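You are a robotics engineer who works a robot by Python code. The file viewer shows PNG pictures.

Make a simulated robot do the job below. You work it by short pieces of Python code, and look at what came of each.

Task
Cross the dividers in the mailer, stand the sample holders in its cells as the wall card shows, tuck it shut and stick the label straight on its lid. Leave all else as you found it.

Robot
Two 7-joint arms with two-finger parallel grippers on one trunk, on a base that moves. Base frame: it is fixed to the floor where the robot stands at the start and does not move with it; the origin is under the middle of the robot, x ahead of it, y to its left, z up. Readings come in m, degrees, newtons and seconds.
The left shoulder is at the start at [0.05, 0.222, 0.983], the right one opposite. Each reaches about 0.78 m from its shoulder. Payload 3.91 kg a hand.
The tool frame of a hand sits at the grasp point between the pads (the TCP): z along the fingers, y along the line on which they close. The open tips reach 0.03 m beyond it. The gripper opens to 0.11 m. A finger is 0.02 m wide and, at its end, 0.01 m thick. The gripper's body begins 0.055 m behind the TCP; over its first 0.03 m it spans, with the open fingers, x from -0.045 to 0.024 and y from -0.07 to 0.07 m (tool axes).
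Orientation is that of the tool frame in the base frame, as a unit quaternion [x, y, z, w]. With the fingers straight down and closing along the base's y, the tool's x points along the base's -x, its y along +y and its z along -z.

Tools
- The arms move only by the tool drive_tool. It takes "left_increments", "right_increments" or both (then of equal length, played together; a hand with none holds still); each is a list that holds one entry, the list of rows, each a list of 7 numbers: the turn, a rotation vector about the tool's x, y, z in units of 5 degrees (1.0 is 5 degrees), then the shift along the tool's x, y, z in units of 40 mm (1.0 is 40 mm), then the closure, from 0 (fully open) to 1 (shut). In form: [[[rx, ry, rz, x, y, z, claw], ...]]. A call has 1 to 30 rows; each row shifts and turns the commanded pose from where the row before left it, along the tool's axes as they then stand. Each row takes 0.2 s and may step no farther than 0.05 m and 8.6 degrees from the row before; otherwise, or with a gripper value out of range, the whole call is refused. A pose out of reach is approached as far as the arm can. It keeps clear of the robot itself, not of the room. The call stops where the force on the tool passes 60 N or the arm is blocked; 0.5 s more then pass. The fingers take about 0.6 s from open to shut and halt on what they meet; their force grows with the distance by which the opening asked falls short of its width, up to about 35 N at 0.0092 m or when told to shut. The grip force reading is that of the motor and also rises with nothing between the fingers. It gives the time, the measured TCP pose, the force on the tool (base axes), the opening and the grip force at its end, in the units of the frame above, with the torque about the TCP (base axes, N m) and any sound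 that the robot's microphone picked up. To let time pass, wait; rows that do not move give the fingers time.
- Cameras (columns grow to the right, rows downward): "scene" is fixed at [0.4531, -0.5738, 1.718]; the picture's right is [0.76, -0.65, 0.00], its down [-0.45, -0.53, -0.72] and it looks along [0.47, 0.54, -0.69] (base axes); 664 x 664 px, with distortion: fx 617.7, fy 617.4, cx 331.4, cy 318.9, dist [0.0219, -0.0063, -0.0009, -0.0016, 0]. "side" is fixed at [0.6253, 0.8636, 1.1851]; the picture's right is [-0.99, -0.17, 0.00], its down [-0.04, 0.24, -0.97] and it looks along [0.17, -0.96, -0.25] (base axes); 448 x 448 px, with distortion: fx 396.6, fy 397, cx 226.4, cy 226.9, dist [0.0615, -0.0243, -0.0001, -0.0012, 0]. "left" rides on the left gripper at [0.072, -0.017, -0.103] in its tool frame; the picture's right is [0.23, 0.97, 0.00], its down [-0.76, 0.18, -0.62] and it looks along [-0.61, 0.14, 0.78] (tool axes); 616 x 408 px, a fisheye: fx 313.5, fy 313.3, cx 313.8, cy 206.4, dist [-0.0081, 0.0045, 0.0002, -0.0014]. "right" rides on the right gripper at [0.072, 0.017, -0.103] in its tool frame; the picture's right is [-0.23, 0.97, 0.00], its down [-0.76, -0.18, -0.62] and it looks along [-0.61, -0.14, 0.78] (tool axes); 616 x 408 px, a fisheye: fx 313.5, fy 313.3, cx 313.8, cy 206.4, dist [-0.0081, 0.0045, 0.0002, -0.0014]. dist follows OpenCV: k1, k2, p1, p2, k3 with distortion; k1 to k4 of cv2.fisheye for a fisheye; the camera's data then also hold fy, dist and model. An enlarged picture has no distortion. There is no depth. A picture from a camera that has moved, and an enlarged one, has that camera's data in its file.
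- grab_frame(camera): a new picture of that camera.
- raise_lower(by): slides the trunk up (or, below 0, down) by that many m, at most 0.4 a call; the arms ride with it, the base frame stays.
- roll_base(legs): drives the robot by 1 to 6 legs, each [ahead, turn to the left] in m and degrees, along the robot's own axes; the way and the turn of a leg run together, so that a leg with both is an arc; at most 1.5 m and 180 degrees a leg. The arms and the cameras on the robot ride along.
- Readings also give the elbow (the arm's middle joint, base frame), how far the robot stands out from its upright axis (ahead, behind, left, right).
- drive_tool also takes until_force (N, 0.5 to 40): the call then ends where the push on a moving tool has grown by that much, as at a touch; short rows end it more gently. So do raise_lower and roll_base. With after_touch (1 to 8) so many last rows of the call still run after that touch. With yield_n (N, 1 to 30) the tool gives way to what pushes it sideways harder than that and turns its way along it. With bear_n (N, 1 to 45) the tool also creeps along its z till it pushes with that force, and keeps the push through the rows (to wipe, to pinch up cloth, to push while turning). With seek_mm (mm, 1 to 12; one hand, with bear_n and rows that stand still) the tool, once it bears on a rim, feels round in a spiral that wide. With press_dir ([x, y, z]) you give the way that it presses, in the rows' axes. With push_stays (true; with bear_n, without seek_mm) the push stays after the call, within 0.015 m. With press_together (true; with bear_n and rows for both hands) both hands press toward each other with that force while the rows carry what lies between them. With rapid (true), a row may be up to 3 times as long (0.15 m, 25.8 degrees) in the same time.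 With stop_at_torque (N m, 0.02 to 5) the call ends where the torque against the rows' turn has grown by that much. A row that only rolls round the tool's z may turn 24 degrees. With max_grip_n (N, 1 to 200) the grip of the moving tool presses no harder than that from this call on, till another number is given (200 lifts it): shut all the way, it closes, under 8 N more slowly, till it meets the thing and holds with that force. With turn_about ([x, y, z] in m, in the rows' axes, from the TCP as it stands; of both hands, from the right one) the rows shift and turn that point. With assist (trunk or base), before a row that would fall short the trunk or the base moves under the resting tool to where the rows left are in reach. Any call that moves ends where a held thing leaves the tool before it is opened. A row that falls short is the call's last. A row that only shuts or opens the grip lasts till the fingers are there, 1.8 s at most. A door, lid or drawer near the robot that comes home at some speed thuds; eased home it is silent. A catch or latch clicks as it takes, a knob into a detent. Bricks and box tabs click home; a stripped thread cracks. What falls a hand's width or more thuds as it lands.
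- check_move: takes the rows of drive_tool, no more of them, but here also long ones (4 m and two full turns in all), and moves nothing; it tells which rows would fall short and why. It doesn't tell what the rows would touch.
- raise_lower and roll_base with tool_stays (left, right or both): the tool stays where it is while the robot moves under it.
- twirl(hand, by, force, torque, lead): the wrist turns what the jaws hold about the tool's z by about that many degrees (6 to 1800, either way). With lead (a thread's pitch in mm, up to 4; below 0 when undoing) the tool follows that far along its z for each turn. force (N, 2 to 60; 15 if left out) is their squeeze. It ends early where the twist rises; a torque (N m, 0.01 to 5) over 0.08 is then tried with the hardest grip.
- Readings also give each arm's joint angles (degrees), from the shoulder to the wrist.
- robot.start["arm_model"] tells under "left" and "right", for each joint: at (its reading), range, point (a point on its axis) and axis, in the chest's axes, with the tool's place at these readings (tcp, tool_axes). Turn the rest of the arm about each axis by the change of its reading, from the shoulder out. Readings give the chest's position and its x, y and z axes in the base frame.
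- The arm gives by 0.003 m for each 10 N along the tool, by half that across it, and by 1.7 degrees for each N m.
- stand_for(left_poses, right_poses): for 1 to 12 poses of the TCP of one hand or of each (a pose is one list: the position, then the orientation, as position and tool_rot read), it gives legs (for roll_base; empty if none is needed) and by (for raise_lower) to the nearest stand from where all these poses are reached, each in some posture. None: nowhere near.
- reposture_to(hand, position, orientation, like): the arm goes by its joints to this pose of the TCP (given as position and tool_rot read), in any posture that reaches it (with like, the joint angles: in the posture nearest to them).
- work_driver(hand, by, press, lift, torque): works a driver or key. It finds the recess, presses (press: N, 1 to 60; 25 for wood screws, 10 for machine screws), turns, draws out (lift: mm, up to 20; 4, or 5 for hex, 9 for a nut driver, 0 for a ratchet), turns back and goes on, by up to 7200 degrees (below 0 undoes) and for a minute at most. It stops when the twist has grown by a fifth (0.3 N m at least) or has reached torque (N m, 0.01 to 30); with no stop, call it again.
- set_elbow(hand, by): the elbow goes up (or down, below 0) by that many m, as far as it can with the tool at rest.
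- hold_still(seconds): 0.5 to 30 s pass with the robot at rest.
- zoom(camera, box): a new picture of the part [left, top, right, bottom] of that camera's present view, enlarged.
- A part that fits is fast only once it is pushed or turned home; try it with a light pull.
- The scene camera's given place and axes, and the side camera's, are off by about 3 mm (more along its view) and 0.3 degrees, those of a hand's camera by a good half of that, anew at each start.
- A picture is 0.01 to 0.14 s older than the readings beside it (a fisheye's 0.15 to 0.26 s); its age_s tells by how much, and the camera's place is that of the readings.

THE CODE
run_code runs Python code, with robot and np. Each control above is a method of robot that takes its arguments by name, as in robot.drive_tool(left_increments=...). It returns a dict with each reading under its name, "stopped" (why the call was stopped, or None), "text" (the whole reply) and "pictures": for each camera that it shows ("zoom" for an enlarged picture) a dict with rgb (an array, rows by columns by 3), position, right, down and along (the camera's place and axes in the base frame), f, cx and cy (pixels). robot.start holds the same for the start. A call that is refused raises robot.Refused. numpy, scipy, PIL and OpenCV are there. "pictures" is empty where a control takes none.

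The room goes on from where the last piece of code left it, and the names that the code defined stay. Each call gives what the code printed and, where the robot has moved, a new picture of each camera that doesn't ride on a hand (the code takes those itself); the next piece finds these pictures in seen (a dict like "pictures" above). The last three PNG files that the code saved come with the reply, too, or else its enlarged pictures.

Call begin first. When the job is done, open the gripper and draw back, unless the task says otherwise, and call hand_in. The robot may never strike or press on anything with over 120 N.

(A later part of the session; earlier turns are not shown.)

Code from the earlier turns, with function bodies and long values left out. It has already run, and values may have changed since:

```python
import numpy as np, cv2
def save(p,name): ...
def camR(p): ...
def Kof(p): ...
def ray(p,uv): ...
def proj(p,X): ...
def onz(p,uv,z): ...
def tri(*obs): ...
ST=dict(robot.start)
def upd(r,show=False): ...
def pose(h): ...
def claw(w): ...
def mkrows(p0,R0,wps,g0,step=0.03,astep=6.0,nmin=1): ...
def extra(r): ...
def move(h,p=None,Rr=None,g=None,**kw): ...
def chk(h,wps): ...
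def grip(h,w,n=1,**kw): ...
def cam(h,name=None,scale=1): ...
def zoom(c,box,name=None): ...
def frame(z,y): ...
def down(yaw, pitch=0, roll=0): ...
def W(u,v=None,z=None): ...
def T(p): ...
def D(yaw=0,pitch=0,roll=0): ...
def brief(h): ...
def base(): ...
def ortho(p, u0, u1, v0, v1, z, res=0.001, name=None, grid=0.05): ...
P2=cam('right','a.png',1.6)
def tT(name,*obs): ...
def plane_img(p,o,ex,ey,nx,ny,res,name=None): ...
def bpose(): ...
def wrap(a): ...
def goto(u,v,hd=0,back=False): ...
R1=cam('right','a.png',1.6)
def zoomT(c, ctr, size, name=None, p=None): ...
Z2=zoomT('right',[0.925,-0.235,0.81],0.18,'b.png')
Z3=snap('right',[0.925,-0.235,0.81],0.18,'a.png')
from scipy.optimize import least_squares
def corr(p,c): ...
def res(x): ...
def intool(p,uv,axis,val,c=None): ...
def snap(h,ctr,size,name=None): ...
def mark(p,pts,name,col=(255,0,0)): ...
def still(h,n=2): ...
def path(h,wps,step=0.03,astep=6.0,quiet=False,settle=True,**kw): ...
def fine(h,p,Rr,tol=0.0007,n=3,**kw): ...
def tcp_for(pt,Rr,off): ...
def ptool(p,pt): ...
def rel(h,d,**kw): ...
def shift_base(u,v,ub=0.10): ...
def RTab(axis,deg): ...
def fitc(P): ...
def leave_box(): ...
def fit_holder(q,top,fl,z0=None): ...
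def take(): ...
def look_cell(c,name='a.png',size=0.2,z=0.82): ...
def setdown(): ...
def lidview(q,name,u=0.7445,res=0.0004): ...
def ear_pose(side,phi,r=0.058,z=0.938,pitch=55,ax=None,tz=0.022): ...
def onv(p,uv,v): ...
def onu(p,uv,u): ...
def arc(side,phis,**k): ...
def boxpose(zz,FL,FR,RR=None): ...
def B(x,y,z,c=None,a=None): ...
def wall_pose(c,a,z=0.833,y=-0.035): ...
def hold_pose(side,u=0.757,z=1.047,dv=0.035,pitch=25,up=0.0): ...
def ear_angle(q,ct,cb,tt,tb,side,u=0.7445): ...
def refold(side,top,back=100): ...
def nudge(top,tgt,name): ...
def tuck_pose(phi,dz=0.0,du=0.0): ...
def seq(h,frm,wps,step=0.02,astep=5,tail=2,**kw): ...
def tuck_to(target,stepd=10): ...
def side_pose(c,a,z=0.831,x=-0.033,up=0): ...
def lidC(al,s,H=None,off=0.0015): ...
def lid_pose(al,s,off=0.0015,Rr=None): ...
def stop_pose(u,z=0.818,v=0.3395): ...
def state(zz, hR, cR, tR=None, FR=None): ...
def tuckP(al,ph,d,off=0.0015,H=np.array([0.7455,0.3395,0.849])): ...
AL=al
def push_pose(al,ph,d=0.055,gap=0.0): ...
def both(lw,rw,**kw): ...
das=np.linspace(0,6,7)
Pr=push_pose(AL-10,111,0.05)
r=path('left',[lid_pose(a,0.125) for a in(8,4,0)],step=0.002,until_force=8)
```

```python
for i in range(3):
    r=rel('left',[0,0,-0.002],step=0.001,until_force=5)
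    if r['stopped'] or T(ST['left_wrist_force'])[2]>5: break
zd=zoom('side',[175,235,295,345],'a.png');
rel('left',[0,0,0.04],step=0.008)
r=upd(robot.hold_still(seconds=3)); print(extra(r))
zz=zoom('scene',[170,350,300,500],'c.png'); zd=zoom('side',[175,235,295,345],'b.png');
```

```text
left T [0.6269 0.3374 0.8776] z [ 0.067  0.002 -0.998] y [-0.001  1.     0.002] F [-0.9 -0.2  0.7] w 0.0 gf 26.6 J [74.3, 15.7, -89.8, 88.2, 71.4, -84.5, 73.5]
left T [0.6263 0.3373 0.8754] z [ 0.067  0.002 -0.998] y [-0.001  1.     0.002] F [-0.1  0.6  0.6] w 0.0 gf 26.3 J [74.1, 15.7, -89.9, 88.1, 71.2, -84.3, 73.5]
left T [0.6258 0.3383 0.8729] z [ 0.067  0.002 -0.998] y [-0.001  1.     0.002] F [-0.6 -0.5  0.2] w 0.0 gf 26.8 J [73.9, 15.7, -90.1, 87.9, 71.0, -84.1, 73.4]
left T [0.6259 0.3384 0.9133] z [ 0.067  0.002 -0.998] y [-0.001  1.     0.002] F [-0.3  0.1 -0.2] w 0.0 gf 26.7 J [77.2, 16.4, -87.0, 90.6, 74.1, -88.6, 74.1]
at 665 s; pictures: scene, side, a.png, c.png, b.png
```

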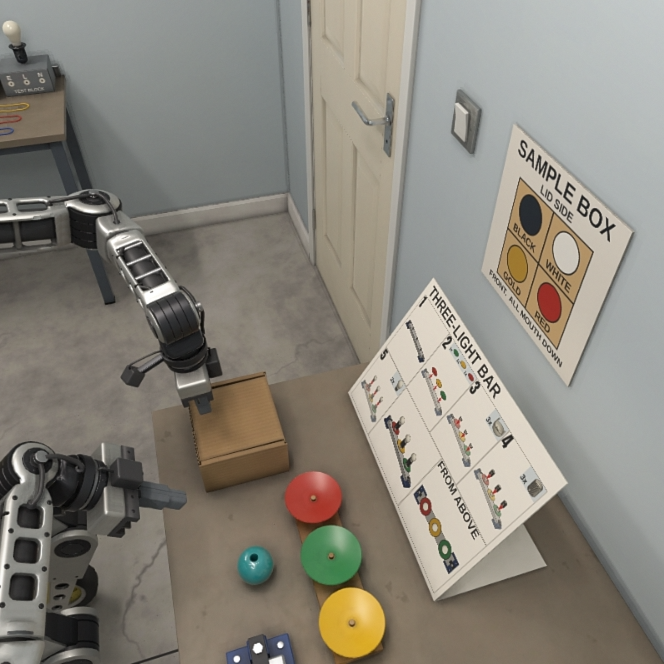

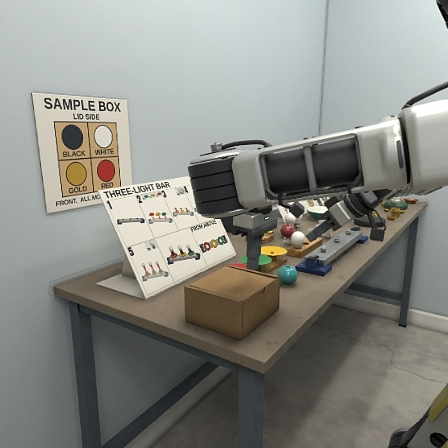

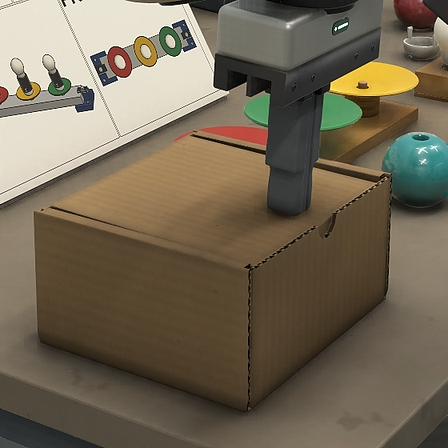

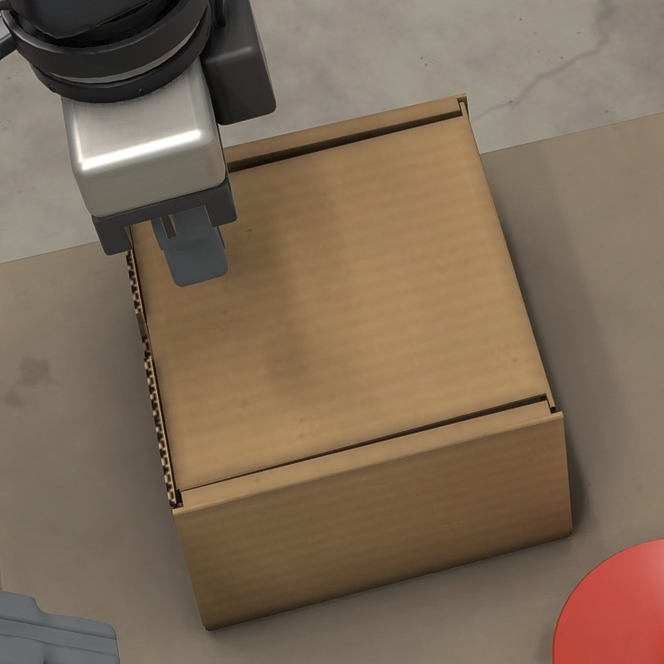

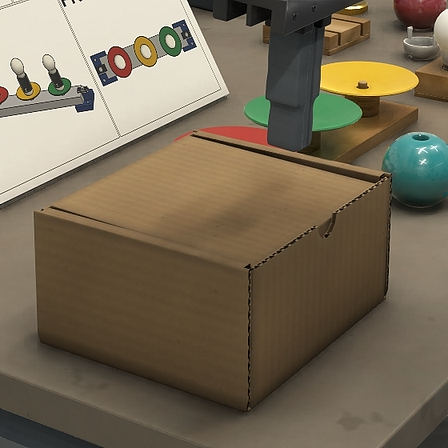

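```python
path('left',[(W(0.61,0.40,1.02),D(0,8)),(W(0.50,0.70,1.12),D(0,10))])
path('right',[(W(0.58,0.12,1.0),D(0,30)),(W(0.55,0.09,1.04),D(0,20),0.0)])
shift_base(0.33,-0.07)
move('right',W(0.85,-0.31,0.97),D(-10,25))
move('right',W(0.98,-0.322,0.93),D(-10,25),step=0.02)
LA=snap('right',[1.045,-0.32,0.837],0.15,'a.png')
LS=zoom('side',[224,202,262,240],'b.png')
```

```text
left T [0.5003 0.7009 1.1194] z [ 0.171 -0.009 -0.985] y [ 0.005  1.    -0.008] F [ 0.2 -0.5 -0.3] w 0.0 gf 26.2 J [90.8, 90.6, -62.2, 123.6, 101.1, -105.3, 34.5]
right T [0.5499 0.0888 1.0392] z [ 0.346  0.003 -0.938] y [0.001 1.    0.004] F [ 0.3 -0.3 -0.6] w 0.1097 gf 0.0 J [68.5, 64.5, -55.8, 135.8, 75.1, -98.6, 64.9]
base T [ 0.3266 -0.0683] hd 0.3 chest z 1.1763 out [0.391, 0.293, 0.582, 0.549] t 683.8
right T [ 0.8515 -0.3095  0.9696] z [ 0.416 -0.072 -0.906] y [0.173 0.985 0.001] F [ 0.8 -0.6 -0.2] w 0.1097 gf 0.0 J [64.3, 48.4, -62.8, 103.2, 53.8, -87.6, 58.1]
right T [ 0.9791 -0.3227  0.931 ] z [ 0.416 -0.072 -0.906] y [0.173 0.985 0.001] F [-0.1 -0.4  0. ] w 0.1097 gf 0.1 J [70.1, 29.4, -65.0, 59.8, 52.6, -73.5, 37.9]
at 688 s; pictures: scene, side, a.png, b.png
```

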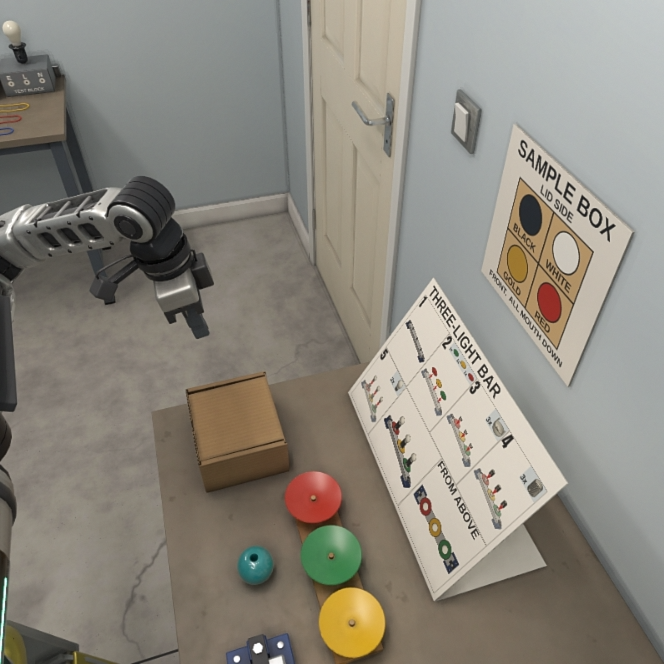

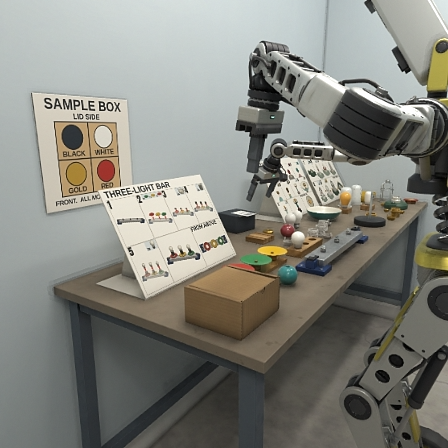

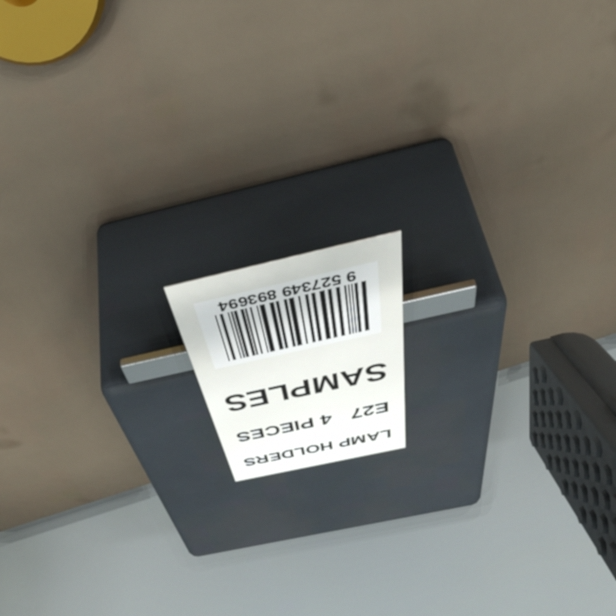

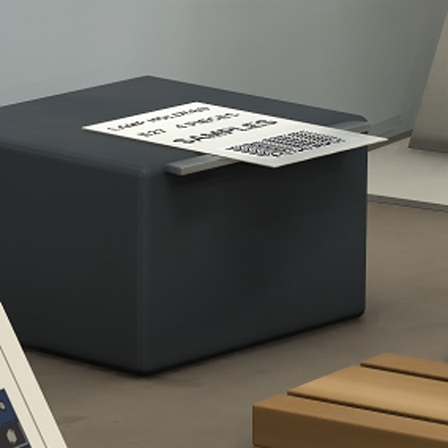

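```python
lFL=tT('FL',(LA,(401,230)),(LS,(275,167))); lFR=tT('FR',(LA,(164,287)),(LS,(384,140)))
lRL=tT('RL',(LA,(405,447)),(LS,(83,128))); lRR=tT('RR',(LA,(235,481)),(LS,(191,102)))
bar=tT('bar L',(LA,(476,286)),(LS,(181,168)))
for z in(0.834,0.836,0.838):
    Pq=T(onz(LA,[(401,230),(164,287),(405,447),(235,481),(476,284),(120,362)],z)); d=(Pq[2]+Pq[3]-Pq[0]-Pq[1])/2
    print(z,'w',np.linalg.norm(Pq[0]-Pq[1]).round(4),np.linalg.norm(Pq[2]-Pq[3]).round(4),'len',np.linalg.norm(d).round(4),'yaw',np.degrees(np.arctan2(d[1],d[0])).round(2),'front',(Pq[0]+Pq[1])/2,'bar',((Pq[4]+Pq[5])/2-(Pq[0]+Pq[1])/2)@d/np.linalg.norm(d))
def HR(yaw,dip):
    a,b=np.radians(yaw),np.radians(dip)
    z=W(np.cos(a)*np.cos(b),np.sin(a)*np.cos(b),-np.sin(b)); return frame(z,[0,0,1])
print(T(HR(-10,10).apply([1,0,0])))
RG=HR(-10,10)
wp=[(W(0.90,-0.30,1.0),D(-10,45)),(W(0.90,-0.295,1.0),HR(-10,25)),(W(0.95,-0.303,0.90),RG),(W(0.965,-0.306,0.85),RG),(W(1.003,-0.312,0.84),RG)]
chk('right',wp);
```

```text
FL [ 1.0131 -0.2829  0.8392] [0.0018, 0.0018]
FR [ 1.0037 -0.341   0.8388] [0.0015, 0.0015]
RL [ 1.1004 -0.2985  0.8393] [0.0014, 0.0014]
RR [ 1.0917 -0.3566  0.8389] [0.0007, 0.0007]
bar L [ 1.0408 -0.268   0.8381] [0.0015, 0.0015]
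0.834 w 0.0611 0.0612 len 0.0917 yaw -10.33 front [ 1.0147 -0.3124  0.834 ] bar 0.022806267544602837
0.836 w 0.0603 0.0604 len 0.0906 yaw -10.33 front [ 1.013  -0.3121  0.836 ] bar 0.02252546202483172
0.838 w 0.0596 0.0597 len 0.0895 yaw -10.33 front [ 1.0113 -0.3117  0.838 ] bar 0.022244656505060575
[ 0.1736  0.9848 -0.    ]
every row is in reach
at 688 s; pictures: scene, side
```

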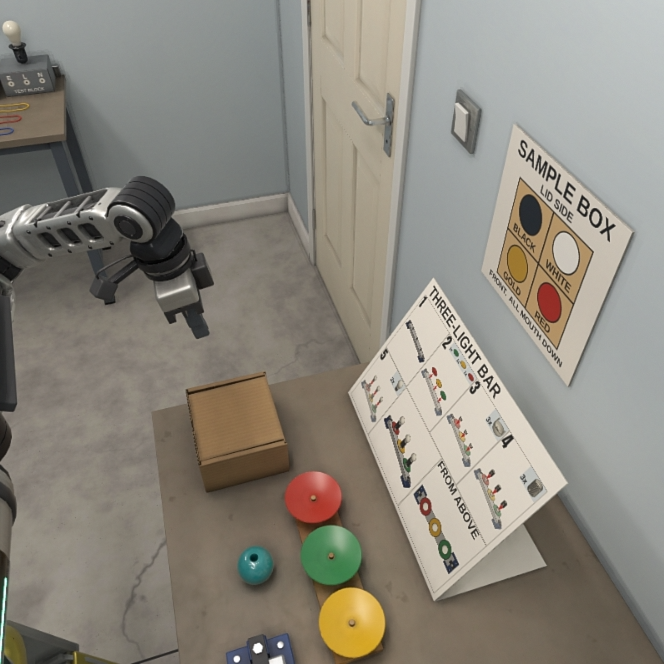

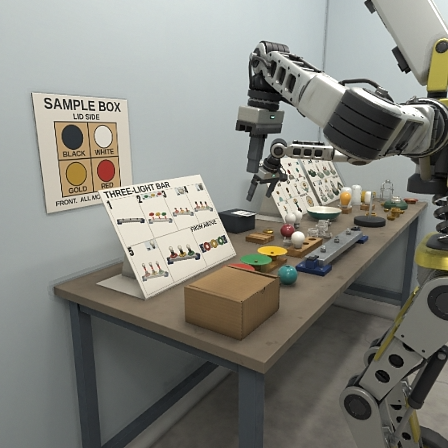

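```python
ball=tT('ball',(Z2,(228,530)),(Z3,(103,447)),(R1,(195.6,73.7)),(P2,(273,90.6)))
print('r',62/Z3['f']*np.linalg.norm(W(ball)-Z3['position']))
LY=-10.33; LF=np.array([1.012,-0.312,0.837]); ld=np.array([np.cos(np.radians(LY)),np.sin(np.radians(LY)),0]); ll=np.array([-ld[1],ld[0],0])
RG=HR(LY,10)
def lab_pose(depth,dz=0.0,side=0.004,Rr=None):
    Rr=RG if Rr is None else Rr
    return tcp_for(LF+depth*ld+side*ll+[0,0,dz],Rr,[0,0,0.03]),Rr
path('right',[(W(0.90,-0.30,1.0),D(-10,45),claw(0.045)),(W(0.92,-0.295,1.0),HR(-10,25)),lab_pose(-0.012,0.09)])
print(T(ST['right_elbow']))
move('right',*lab_pose(-0.010,0.045),step=0.01,until_force=3)
print(T(ST['right_elbow']))
zoom('side',[220,170,340,270],'b.png'); 
q=snap('right',LF+[0.01,0,0.01],0.14,'a.png')
```

```text
ball [ 0.8644 -0.3382  0.785 ] [0.0015, 0.0004, 0.0004, 0.0014]
r 0.030769094057891088
right T [ 0.9737 -0.3017  0.9326] z [ 0.968 -0.181 -0.172] y [ 0.171 -0.025  0.985] F [ 0.6  0.2 -0.4] w 0.0447 gf 0.0 J [30.0, 23.2, -34.7, 83.7, -32.1, -43.0, 157.3]
[ 0.5316 -0.3949  0.9433]
right T [ 0.9721 -0.3009  0.887 ] z [ 0.969 -0.176 -0.173] y [ 0.17  -0.033  0.985] F [ 0.1 -0.3 -0.1] w 0.0447 gf 0.0 J [24.1, 14.3, -24.1, 76.6, -43.0, -32.7, 156.6]
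[ 0.5148 -0.354   0.916 ]
at 695 s; pictures: scene, side, b.png, a.png
```

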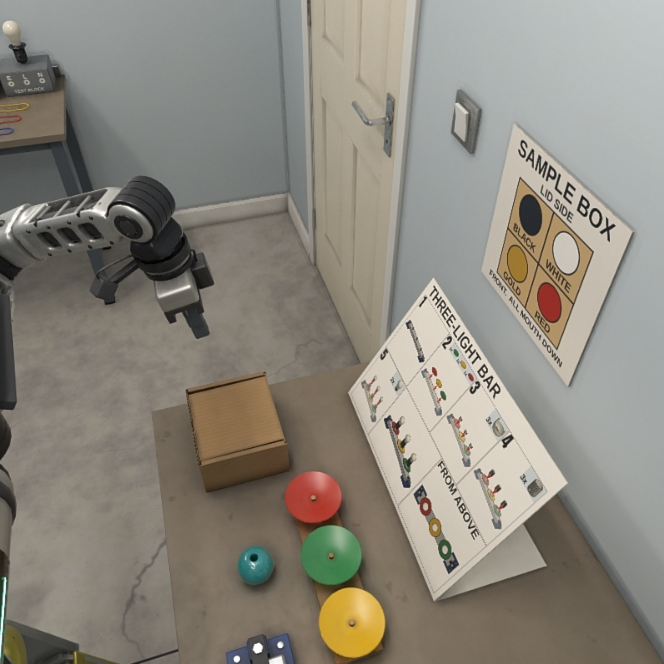

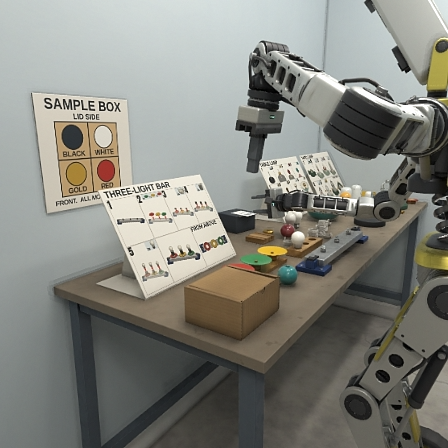

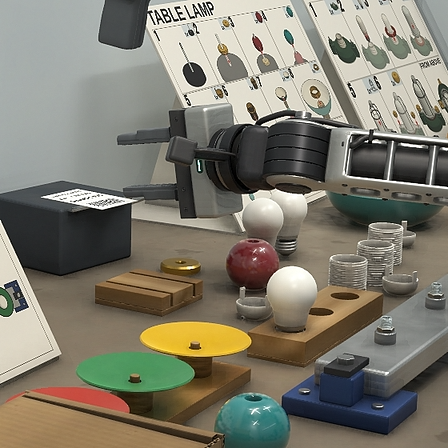

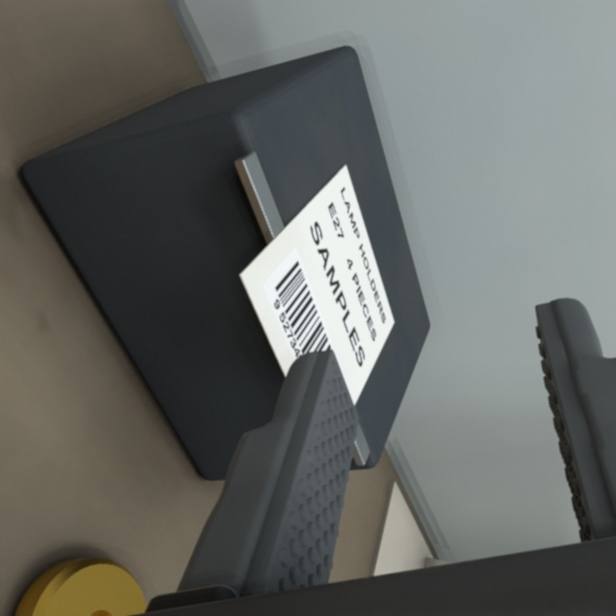

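```python
r=upd(robot.set_elbow(hand='right',by=0.09)); print(extra(r)); brief('right'); print(T(ST['right_elbow']))
chk('right',[lab_pose(-0.008,0.012),lab_pose(0.016,0.012),lab_pose(0.016,0),lab_pose(-0.02,0.04)]);
tT('FL',(LA,(401,230)),(q,(239,275))); tT('RL',(LA,(405,447)),(q,(346,165))); tT('RR',(LA,(235,481)),(q,(395,323)))
zoom('side',[220,160,420,300],'b.png');
```

```text
right T [ 0.9721 -0.301   0.8869] z [ 0.969 -0.179 -0.173] y [ 0.17  -0.033  0.985] F [-0.5 -0.6  0.9] w 0.0447 gf 0.0 J [29.7, 23.0, -39.2, 76.6, -40.7, -39.9, 169.9]
[ 0.5314 -0.3945  0.9432]
every row is in reach
FL [ 1.02   -0.2831  0.8319] [0.0016, 0.0016]
RL [ 1.1118 -0.2994  0.8321] [0.001, 0.001]
RR [ 1.099  -0.3596  0.8332] [0.0011, 0.0011]
at 696 s; pictures: scene, side, b.png
```

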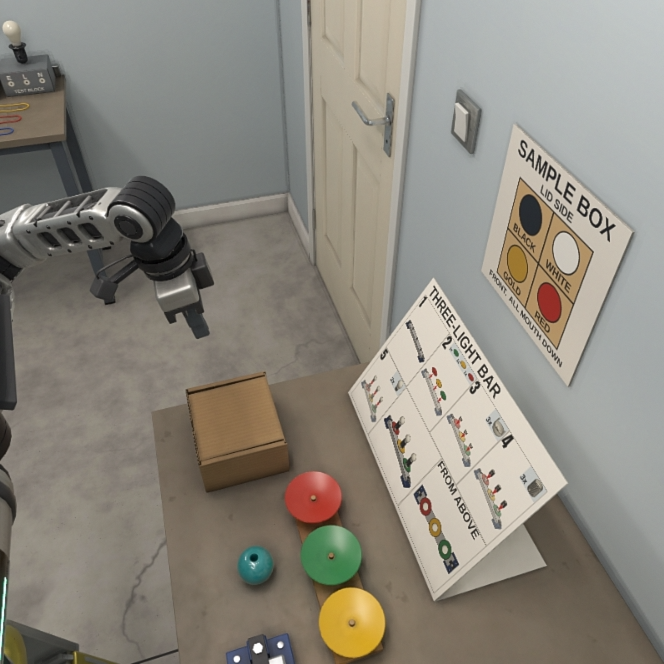

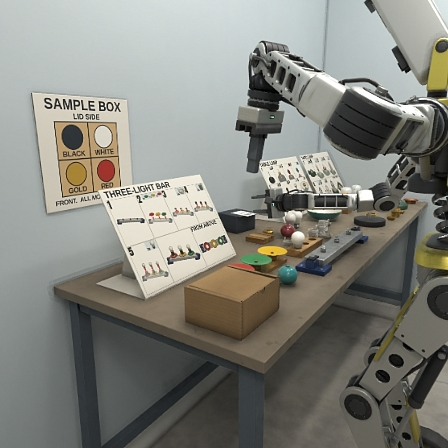

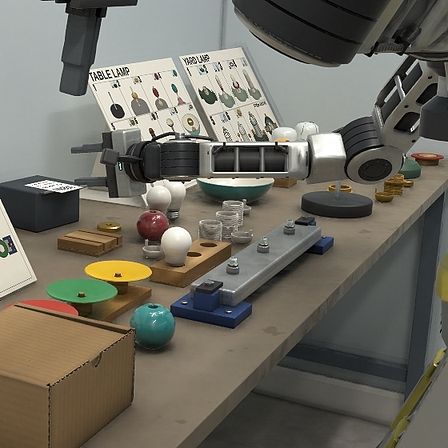

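```python
path('right',[lab_pose(-0.03,0.10),(W(0.88,-0.285,1.06),RG)],step=0.02)
J=list(ST['right_joint angles']); like=J[:4]+[wrap(J[4]+180),-J[5],J[6]-180]; print(like)
p,Rr=pose('right')
try:
    r=upd(robot.reposture_to(hand='right',position=list(p),orientation=list(Rr.as_quat()),like=like)); print(extra(r)); brief('right')
    r=upd(robot.set_elbow(hand='right',by=0.1)); print(extra(r)); brief('right'); print(T(ST['right_elbow']))
except Exception as e: print(e)
chk('right',[lab_pose(-0.012,0.09),lab_pose(-0.008,0.012),lab_pose(0.016,0.012),lab_pose(0.016,0),lab_pose(-0.02,0.04)]);
```

```text
right T [ 0.8793 -0.2848  1.0597] z [ 0.968 -0.176 -0.176] y [ 0.173 -0.032  0.984] F [0.3 0.3 0.3] w 0.0447 gf 0.2 J [26.3, 27.0, -27.8, 119.5, -17.1, -69.3, 136.8]
[26.3, 27.0, -27.8, 119.5, 162.89999999999998, 69.3, -43.19999999999999]

right T [ 0.8805 -0.2842  1.0598] z [ 0.968 -0.177 -0.177] y [ 0.174 -0.031  0.984] F [-0.  -0.9 -0.8] w 0.0447 gf 0.0 J [29.8, 32.4, -33.6, 119.4, 163.9, 71.0, -36.4]

right T [ 0.8807 -0.2844  1.0602] z [ 0.969 -0.176 -0.174] y [ 0.171 -0.03   0.985] F [-0.4  0.  -0.7] w 0.0447 gf 0.1 J [29.8, 32.4, -33.6, 119.3, 163.9, 70.9, -36.4]
[ 0.52   -0.4406  0.9633]
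every row is in reach
at 704 s; pictures: scene, side
```

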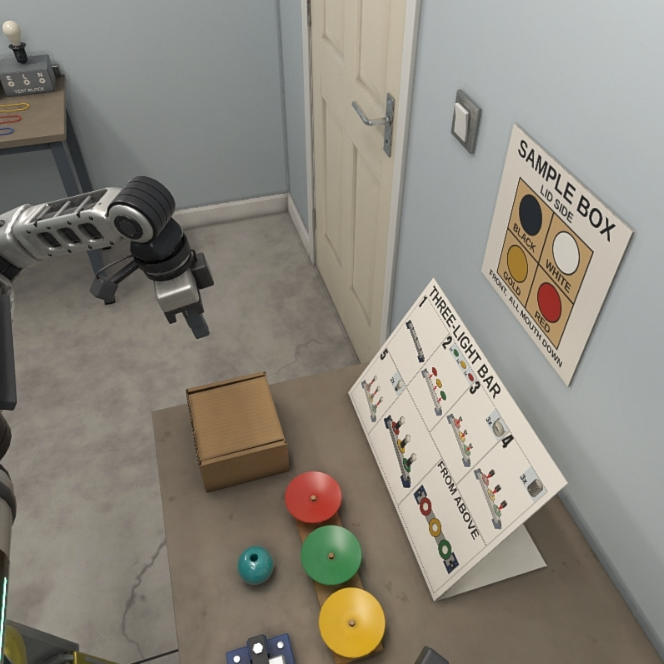

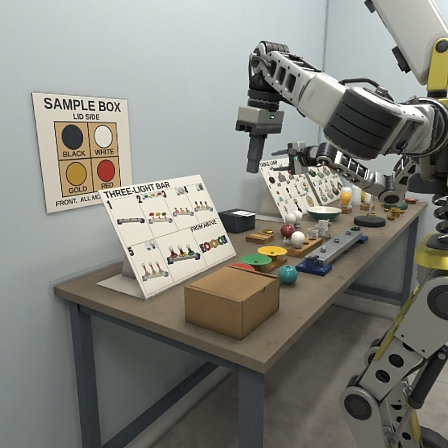

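```python
path('right',[lab_pose(-0.012,0.09),lab_pose(-0.010,0.05)],step=0.02)
r=upd(robot.set_elbow(hand='right',by=0.08)); print(extra(r)); brief('right'); print(T(ST['right_elbow']))
move('right',*lab_pose(-0.010,0.025),step=0.006,until_force=3); print(T(ST['right_elbow']))
zoom('side',[225,185,325,265],'b.png'); 
q=snap('right',LF+[0.01,0,0.005],0.12,'a.png'); mark(q,[LF+0.03*ll,LF-0.03*ll,LF+0.03*ll+0.09*ld,LF-0.03*ll+0.09*ld],'a.png')
```

```text
right T [ 0.9737 -0.301   0.8913] z [ 0.969 -0.176 -0.174] y [ 0.171 -0.03   0.985] F [-0.3  0.3 -0.1] w 0.0447 gf 0.1 J [28.2, 21.1, -34.7, 77.2, 139.9, 38.2, -14.9]

right T [ 0.9737 -0.3011  0.8918] z [ 0.969 -0.176 -0.174] y [ 0.171 -0.03   0.985] F [ 1.  -1.2  0.1] w 0.0447 gf 0.1 J [48.6, 34.3, -73.5, 77.3, 149.6, 51.8, 11.6]
[ 0.575  -0.4425  1.0092]
right T [ 0.9747 -0.2995  0.8674] z [ 0.969 -0.176 -0.174] y [ 0.171 -0.03   0.985] F [-0.4  0.5 -0.7] w 0.0447 gf 0.0 J [46.6, 31.9, -73.5, 72.6, 145.3, 50.1, 15.3]
[ 0.5734 -0.4335  0.9944]
at 709 s; pictures: scene, side, b.png, a.png
```

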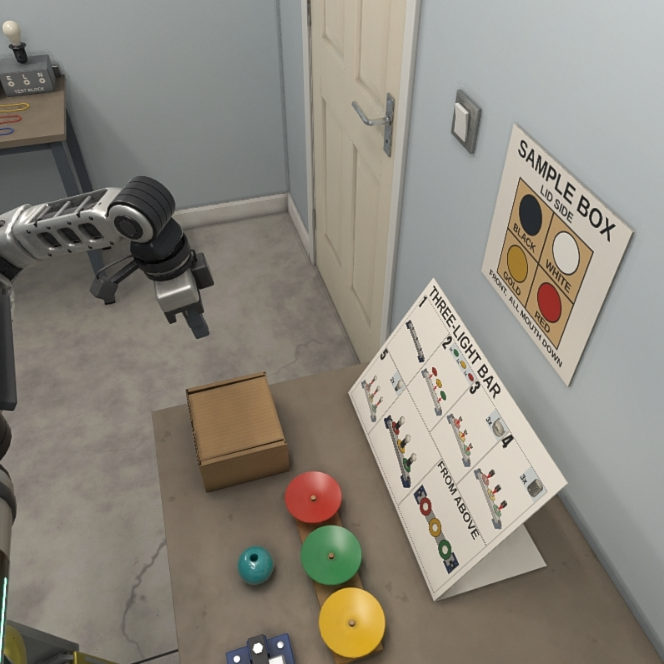

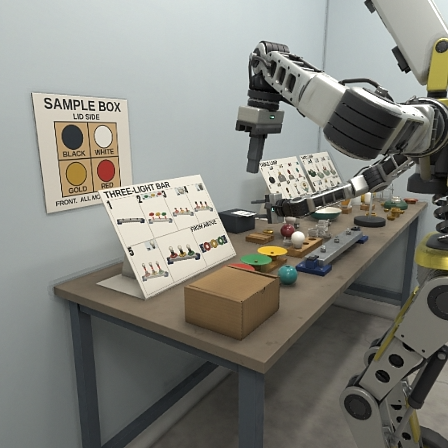

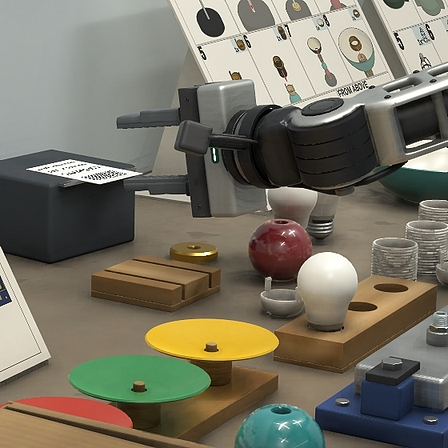

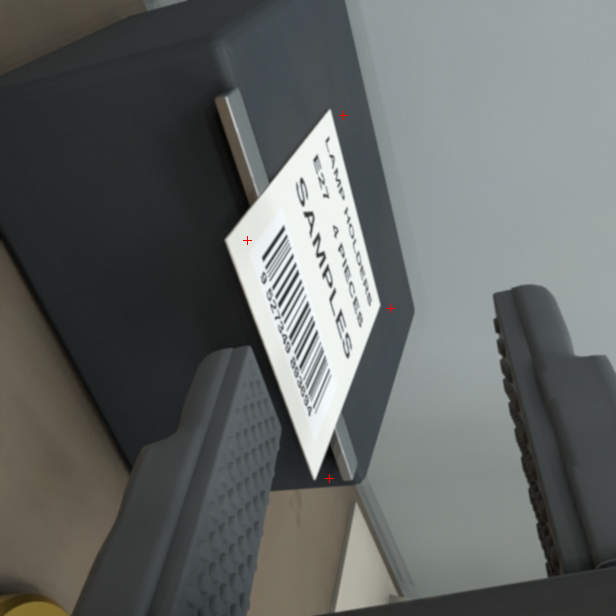

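```python
def fit_label(q,pts,x0=None):
    # order FL, FR, RL, RR ; level label
    def cor(x):
        a=x[3]; d=np.array([np.cos(a),np.sin(a),0]); l=np.array([-d[1],d[0],0]); f=x[:3]
        return np.array([f+0.03*l,f-0.03*l,f+0.03*l+0.09*d,f-0.03*l+0.09*d])
    idx=[i for i,p in enumerate(pts) if p is not None]
    s=least_squares(lambda x:(proj(q,W(cor(x)))[idx]-np.array([pts[i] for i in idx])).ravel(),np.r_[LF,np.radians(LY)] if x0 is None else x0,x_scale=[.001,.001,.001,.01])
    print('label front',s.x[:3],'yaw',np.degrees(s.x[3]).round(2),'res',s.fun.round(1)); return s.x
xl=fit_label(q,[(224,241),(314,480),(330,110),(380,306)])
print('tips',intool(q,(249,346),2,0.03),intool(q,(494,294),2,0.03))
```

```text
label front [ 1.0087 -0.3093  0.8345] yaw -9.83 res [ 1.2 -0.7 -0.   0.8 -1.2  0.1 -0.7 -0.2]
tips [ 0.0087 -0.0262  0.03  ] [0.0084 0.0221 0.03  ]
at 709 s; pictures: none, as the robot has not moved
```

```python
LF=np.array([1.0092,-0.3098,0.8365]); LY=-10.0
ld=np.array([np.cos(np.radians(LY)),np.sin(np.radians(LY)),0]); ll=np.array([-ld[1],ld[0],0]); RG=HR(LY,10)
move('right',*lab_pose(-0.006,0.013,side=0.002),step=0.004,until_force=2.5)
move('right',*lab_pose(0.0155,0.012,side=0.001),step=0.004,until_force=2.5)
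zoom('side',[225,190,305,255],'c.png'); 
move('right',*lab_pose(0.0155,0.002,side=0.001),step=0.003,until_force=2.5)
grip('right',0.016)
zoom('side',[225,190,305,255],'b.png'); 
q=snap('right',LF+[0.02,0,0.0],0.10,'a.png')
```

```text
right T [ 0.9729 -0.301   0.8561] z [ 0.969 -0.176 -0.174] y [ 0.171 -0.03   0.985] F [ 0.8  0.2 -0.2] w 0.0447 gf 0.0 J [45.6, 31.1, -73.4, 70.4, 143.2, 49.3, 17.4]
right T [ 0.9942 -0.308   0.8523] z [ 0.971 -0.168 -0.172] y [ 0.169 -0.03   0.985] F [ 0.2 -0.4  0. ] w 0.0447 gf 0.0 J [48.2, 28.6, -74.7, 62.7, 142.1, 44.7, 20.6]
right T [ 0.9961 -0.3078  0.8433] z [ 0.971 -0.168 -0.172] y [ 0.169 -0.03   0.985] F [0.5 0.2 0. ] w 0.0447 gf 0.1 J [47.8, 27.0, -74.7, 59.8, 140.1, 43.9, 22.5]
right T [ 0.996  -0.3081  0.8431] z [ 0.971 -0.167 -0.173] y [ 0.17  -0.029  0.985] F [ 0.1  0.  -0.4] w 0.0155 gf 0.0 J [47.8, 27.0, -74.6, 59.8, 140.1, 43.9, 22.5]
at 715 s; pictures: scene, side, c.png, b.png, a.png
```

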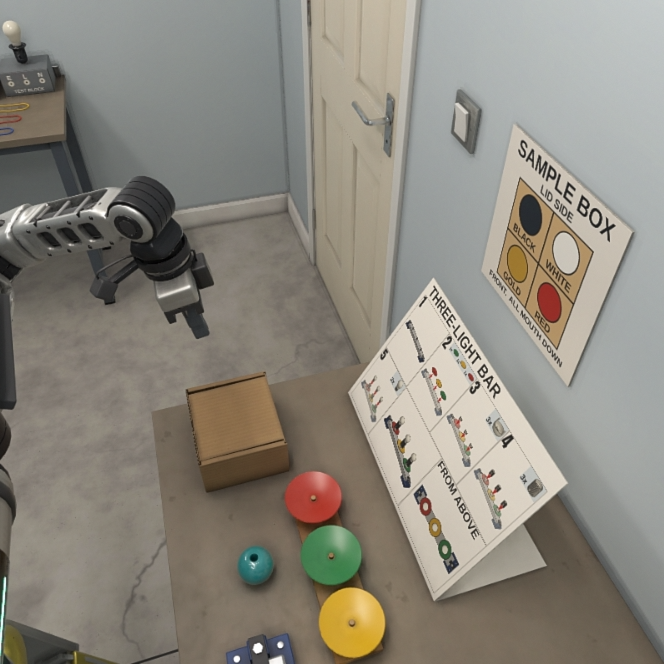

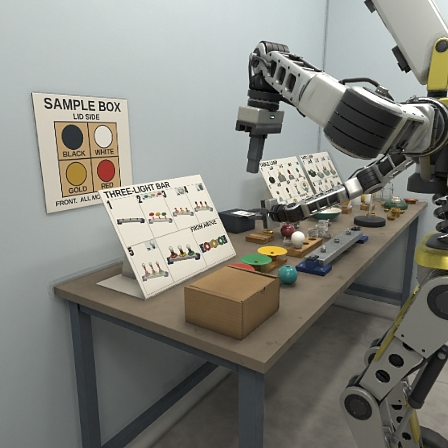

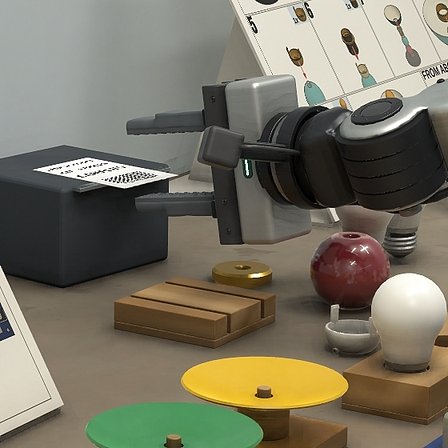

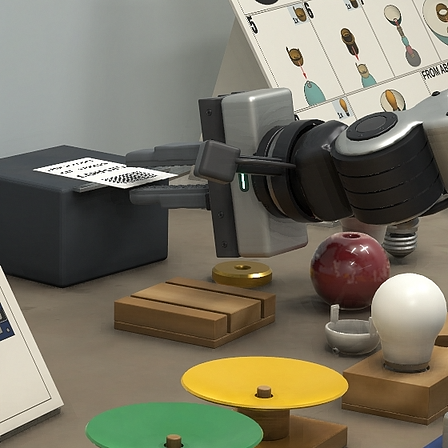

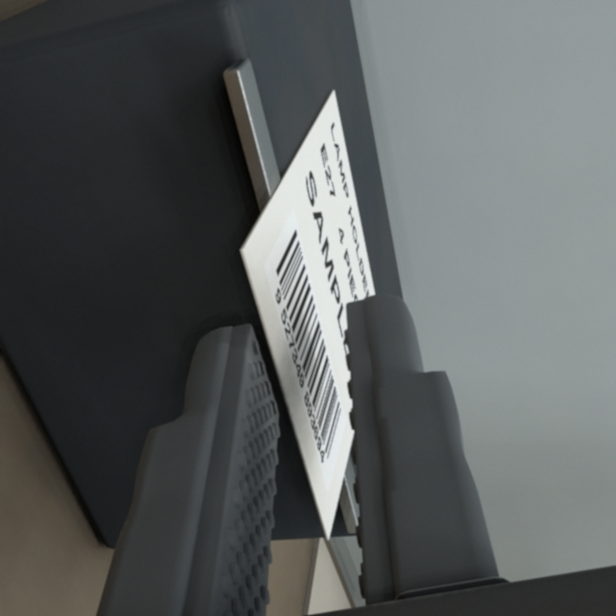

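```python
xl=fit_label(q,[(240,250),(329,538),(333,89),None])
P,Rt=pose('right'); print('front centre in tool',Rt.inv().apply(W(xl[:3])-P))
grip('right',0.006)
grip('right',0.0,max_grip_n=25)
print(ST['right_torque'])
q1=snap('right',LF+[0.03,0,0.0],0.12,'a.png')
zoom('side',[226,200,270,240],'c.png'); 
r=rel('right',[0,0,0.008],step=0.002); print(ST['right_torque'])
zoom('side',[226,200,270,240],'b.png'); 
```

```text
label front [ 1.0107 -0.312   0.8355] yaw -9.67 res [ 1.2 -0.1 -1.3  0.3 -0.3 -0.3]
front centre in tool [-0.0014 -0.0049  0.0162]
right T [ 0.9968 -0.3063  0.8437] z [ 0.971 -0.167 -0.173] y [ 0.17  -0.029  0.985] F [-0.1 -0.9 -0.2] w 0.0092 gf 0.0 J [47.8, 26.9, -74.6, 59.7, 140.1, 43.9, 22.5]
right T [ 0.9968 -0.3067  0.8467] z [ 0.972 -0.169 -0.165] y [ 0.162 -0.028  0.986] F [-0.5 -0.2  4.8] w 0.0 gf 34.2 J [47.9, 26.9, -74.5, 59.8, 139.6, 44.1, 22.7]
[-0.27, -0.33, 0.02]
right T [ 0.9964 -0.306   0.8531] z [ 0.971 -0.168 -0.171] y [ 0.168 -0.032  0.985] F [0.2 0.3 1.5] w 0.0 gf 33.5 J [48.2, 27.6, -74.1, 61.5, 141.6, 44.4, 20.7]
[-0.1, -0.17, -0.02]
at 717 s; pictures: scene, side, a.png, c.png, b.png
```

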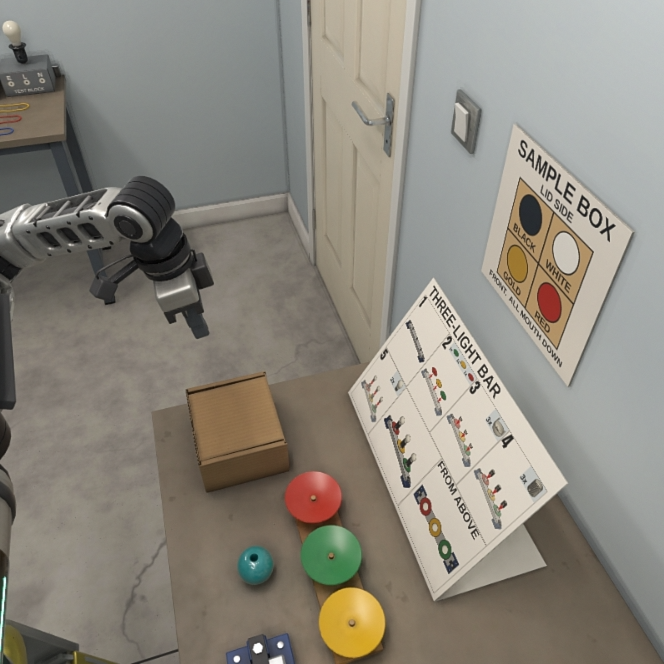

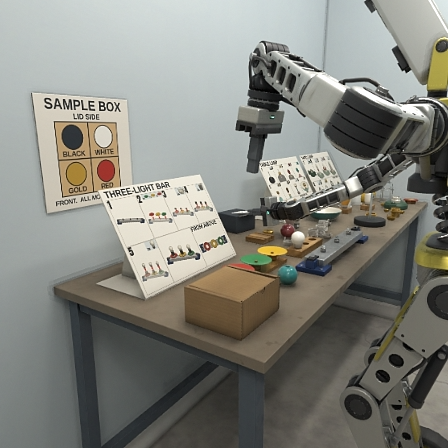

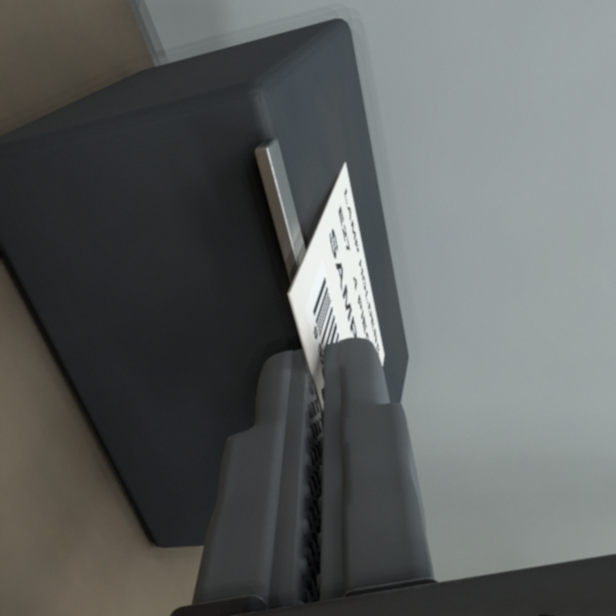

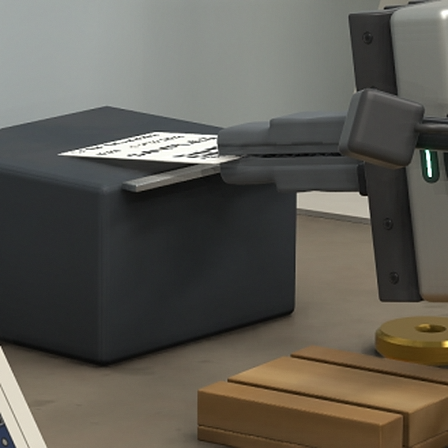

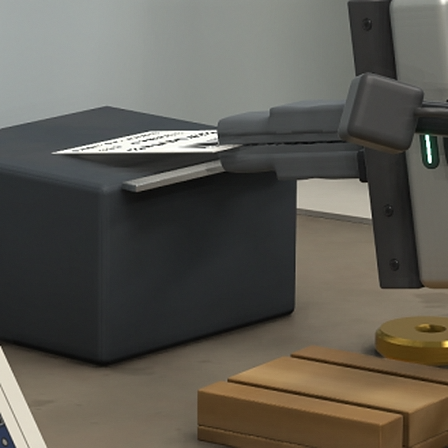

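```python
rel('right',[0,0,0.02],step=0.004)
rel('right',[-0.01,0.002,0.05],step=0.012)
still('right')
P,Rt=pose('right')
q=snap('right',T(P+Rt.apply([0,0,0.055])),0.13,'a.png')
LS=zoom('side',[222,180,274,232],'b.png')
```

```text
right T [ 0.997  -0.306   0.8716] z [ 0.969 -0.168 -0.179] y [ 0.176 -0.035  0.984] F [-0.3 -0.3 -0.4] w 0.0 gf 33.0 J [49.1, 30.0, -73.2, 66.6, 146.1, 45.6, 15.7]
right T [ 0.9855 -0.3029  0.9232] z [ 0.969 -0.168 -0.179] y [ 0.176 -0.035  0.984] F [-0.6  0.7  0.1] w 0.0 gf 32.3 J [52.0, 35.5, -72.9, 79.1, 155.2, 51.0, 6.9]
at 721 s; pictures: scene, side, a.png, b.png
```

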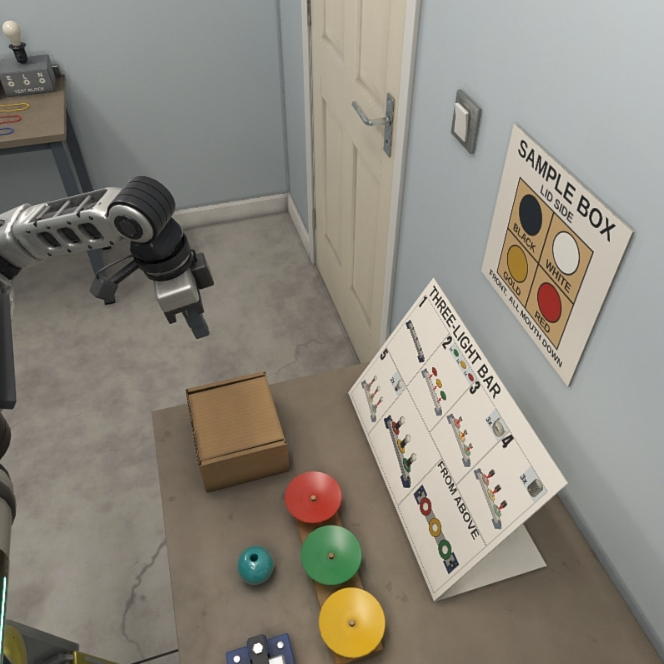

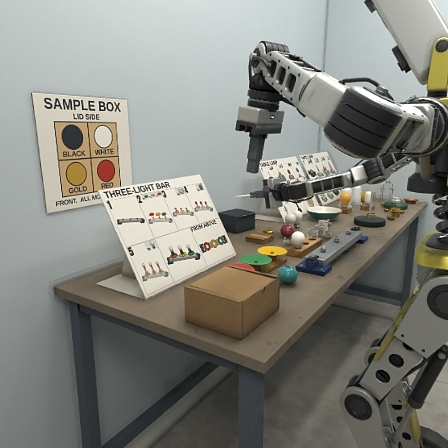

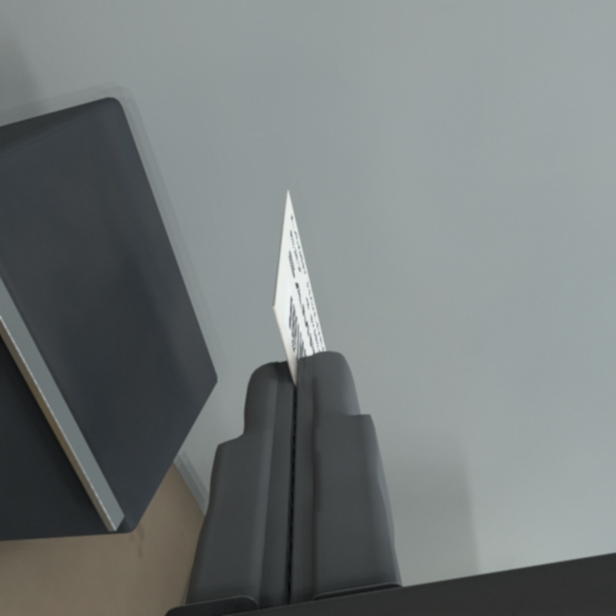

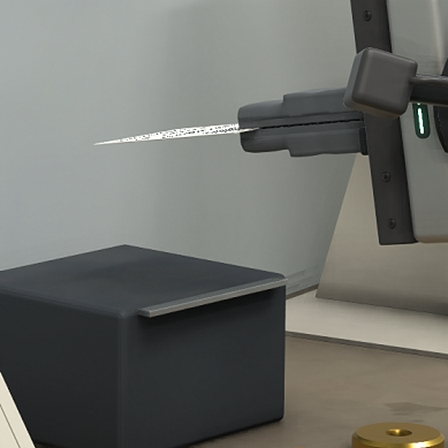

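```python
print(intool(q,(273,307),1,-0.002),intool(q,(288,190),1,-0.002))
wp=[(W(0.95,-0.295,0.95),HR(-5,10)),(W(0.85,-0.27,0.96),HR(0,10)),(W(0.78,-0.25,0.96),HR(0,10))]
chk('right',wp)
path('right',wp,step=0.02); print(T(ST['right_elbow']))
zoom('side',[222,190,332,270],'b.png');
```

```text
[ 0.0213 -0.002   0.0302] [ 0.019  -0.002   0.1379]
every row is in reach
right T [ 0.7808 -0.2508  0.9601] z [ 0.985 -0.002 -0.171] y [ 0.171 -0.     0.985] F [-0.  -0.7  0.1] w 0.0 gf 32.6 J [38.7, 54.5, -78.0, 129.5, 147.1, 73.6, 2.6]
[ 0.5017 -0.5215  1.0307]
at 724 s; pictures: scene, side, b.png
```

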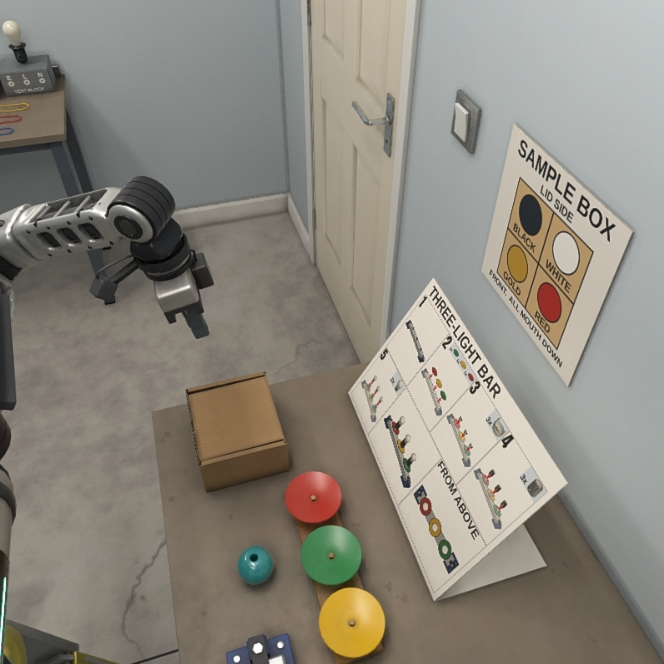

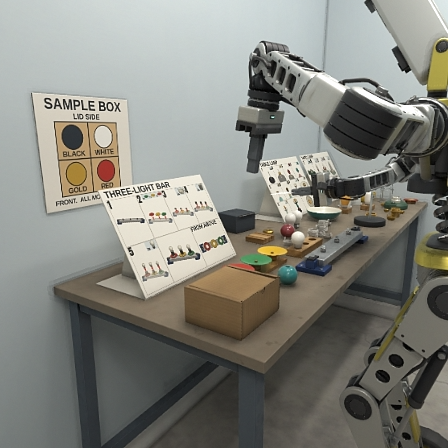

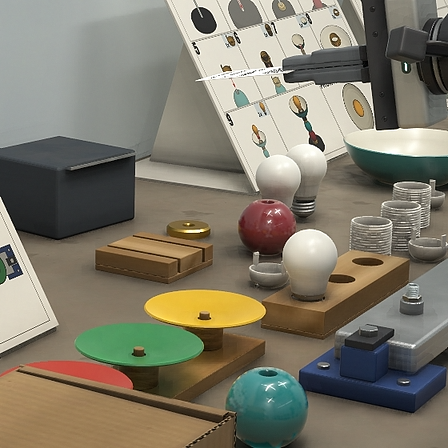

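```python
chk('right',[(W(0.7816,-0.108,0.92),HR(0,10)),(W(0.7816,-0.108,0.865),HR(0,10)),(W(0.75,-0.108,0.865),HR(0,10))]);
shift_base(0.16,0.38,ub=0.08)
brief('right');brief('left')
```

```text
every row is in reach
base T [0.1555 0.38  ] hd -3.2 chest z 1.1756 out [0.485, 0.293, 0.581, 0.516] t 737.2
right T [0.5983 0.1692 0.9591] z [ 0.983 -0.063 -0.173] y [ 0.172 -0.011  0.985] F [0.2 0.4 0.2] w 0.0 gf 32.9 J [38.5, 54.5, -77.8, 129.3, 147.0, 73.3, 2.7]
left T [0.496  0.7392 1.1187] z [ 0.175 -0.016 -0.984] y [ 0.059  0.998 -0.006] F [ 0.7 -0.6  0.2] w 0.0 gf 26.4 J [90.4, 90.9, -61.9, 124.0, 100.9, -104.9, 34.6]
at 737 s; pictures: scene, side
```

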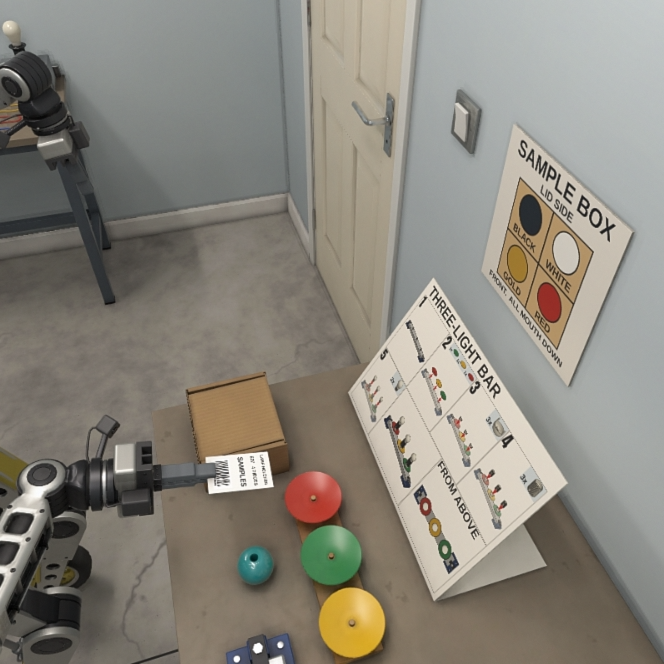

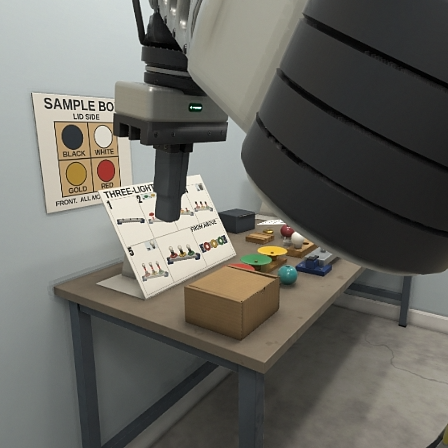

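```python
def place_pose(h,yaw=0.0,u=0.7195,v=0.340,dip=10):
    Rr=HR(yaw,dip); return tcp_for([u,v,0.850+h],Rr,[0,0,0.106]),Rr
wp=[place_pose(0.07),place_pose(0.015)]
chk('right',wp+[place_pose(0)])
path('right',wp[:1],step=0.02)
path('right',wp[1:],step=0.008,until_force=3); print(T(ST['right_elbow']))
zz=zoom('scene',[175,362,295,482],'a.png')
```

```text
every row is in reach
right T [0.6138 0.3401 0.9396] z [ 0.985 -0.    -0.173] y [0.173 0.    0.985] F [ 0.6 -1.1 -0.1] w 0.0 gf 32.6 J [39.9, 20.8, -82.3, 111.6, 143.3, 83.0, -6.8]
right T [0.6167 0.3396 0.8828] z [ 0.985 -0.    -0.173] y [0.173 0.    0.985] F [-0.8 -0.6  0.3] w 0.0 gf 32.6 J [36.4, 20.3, -85.1, 102.8, 137.5, 78.1, 1.1]
[0.3602 0.0616 0.9498]
at 742 s; pictures: scene, side, a.png
```

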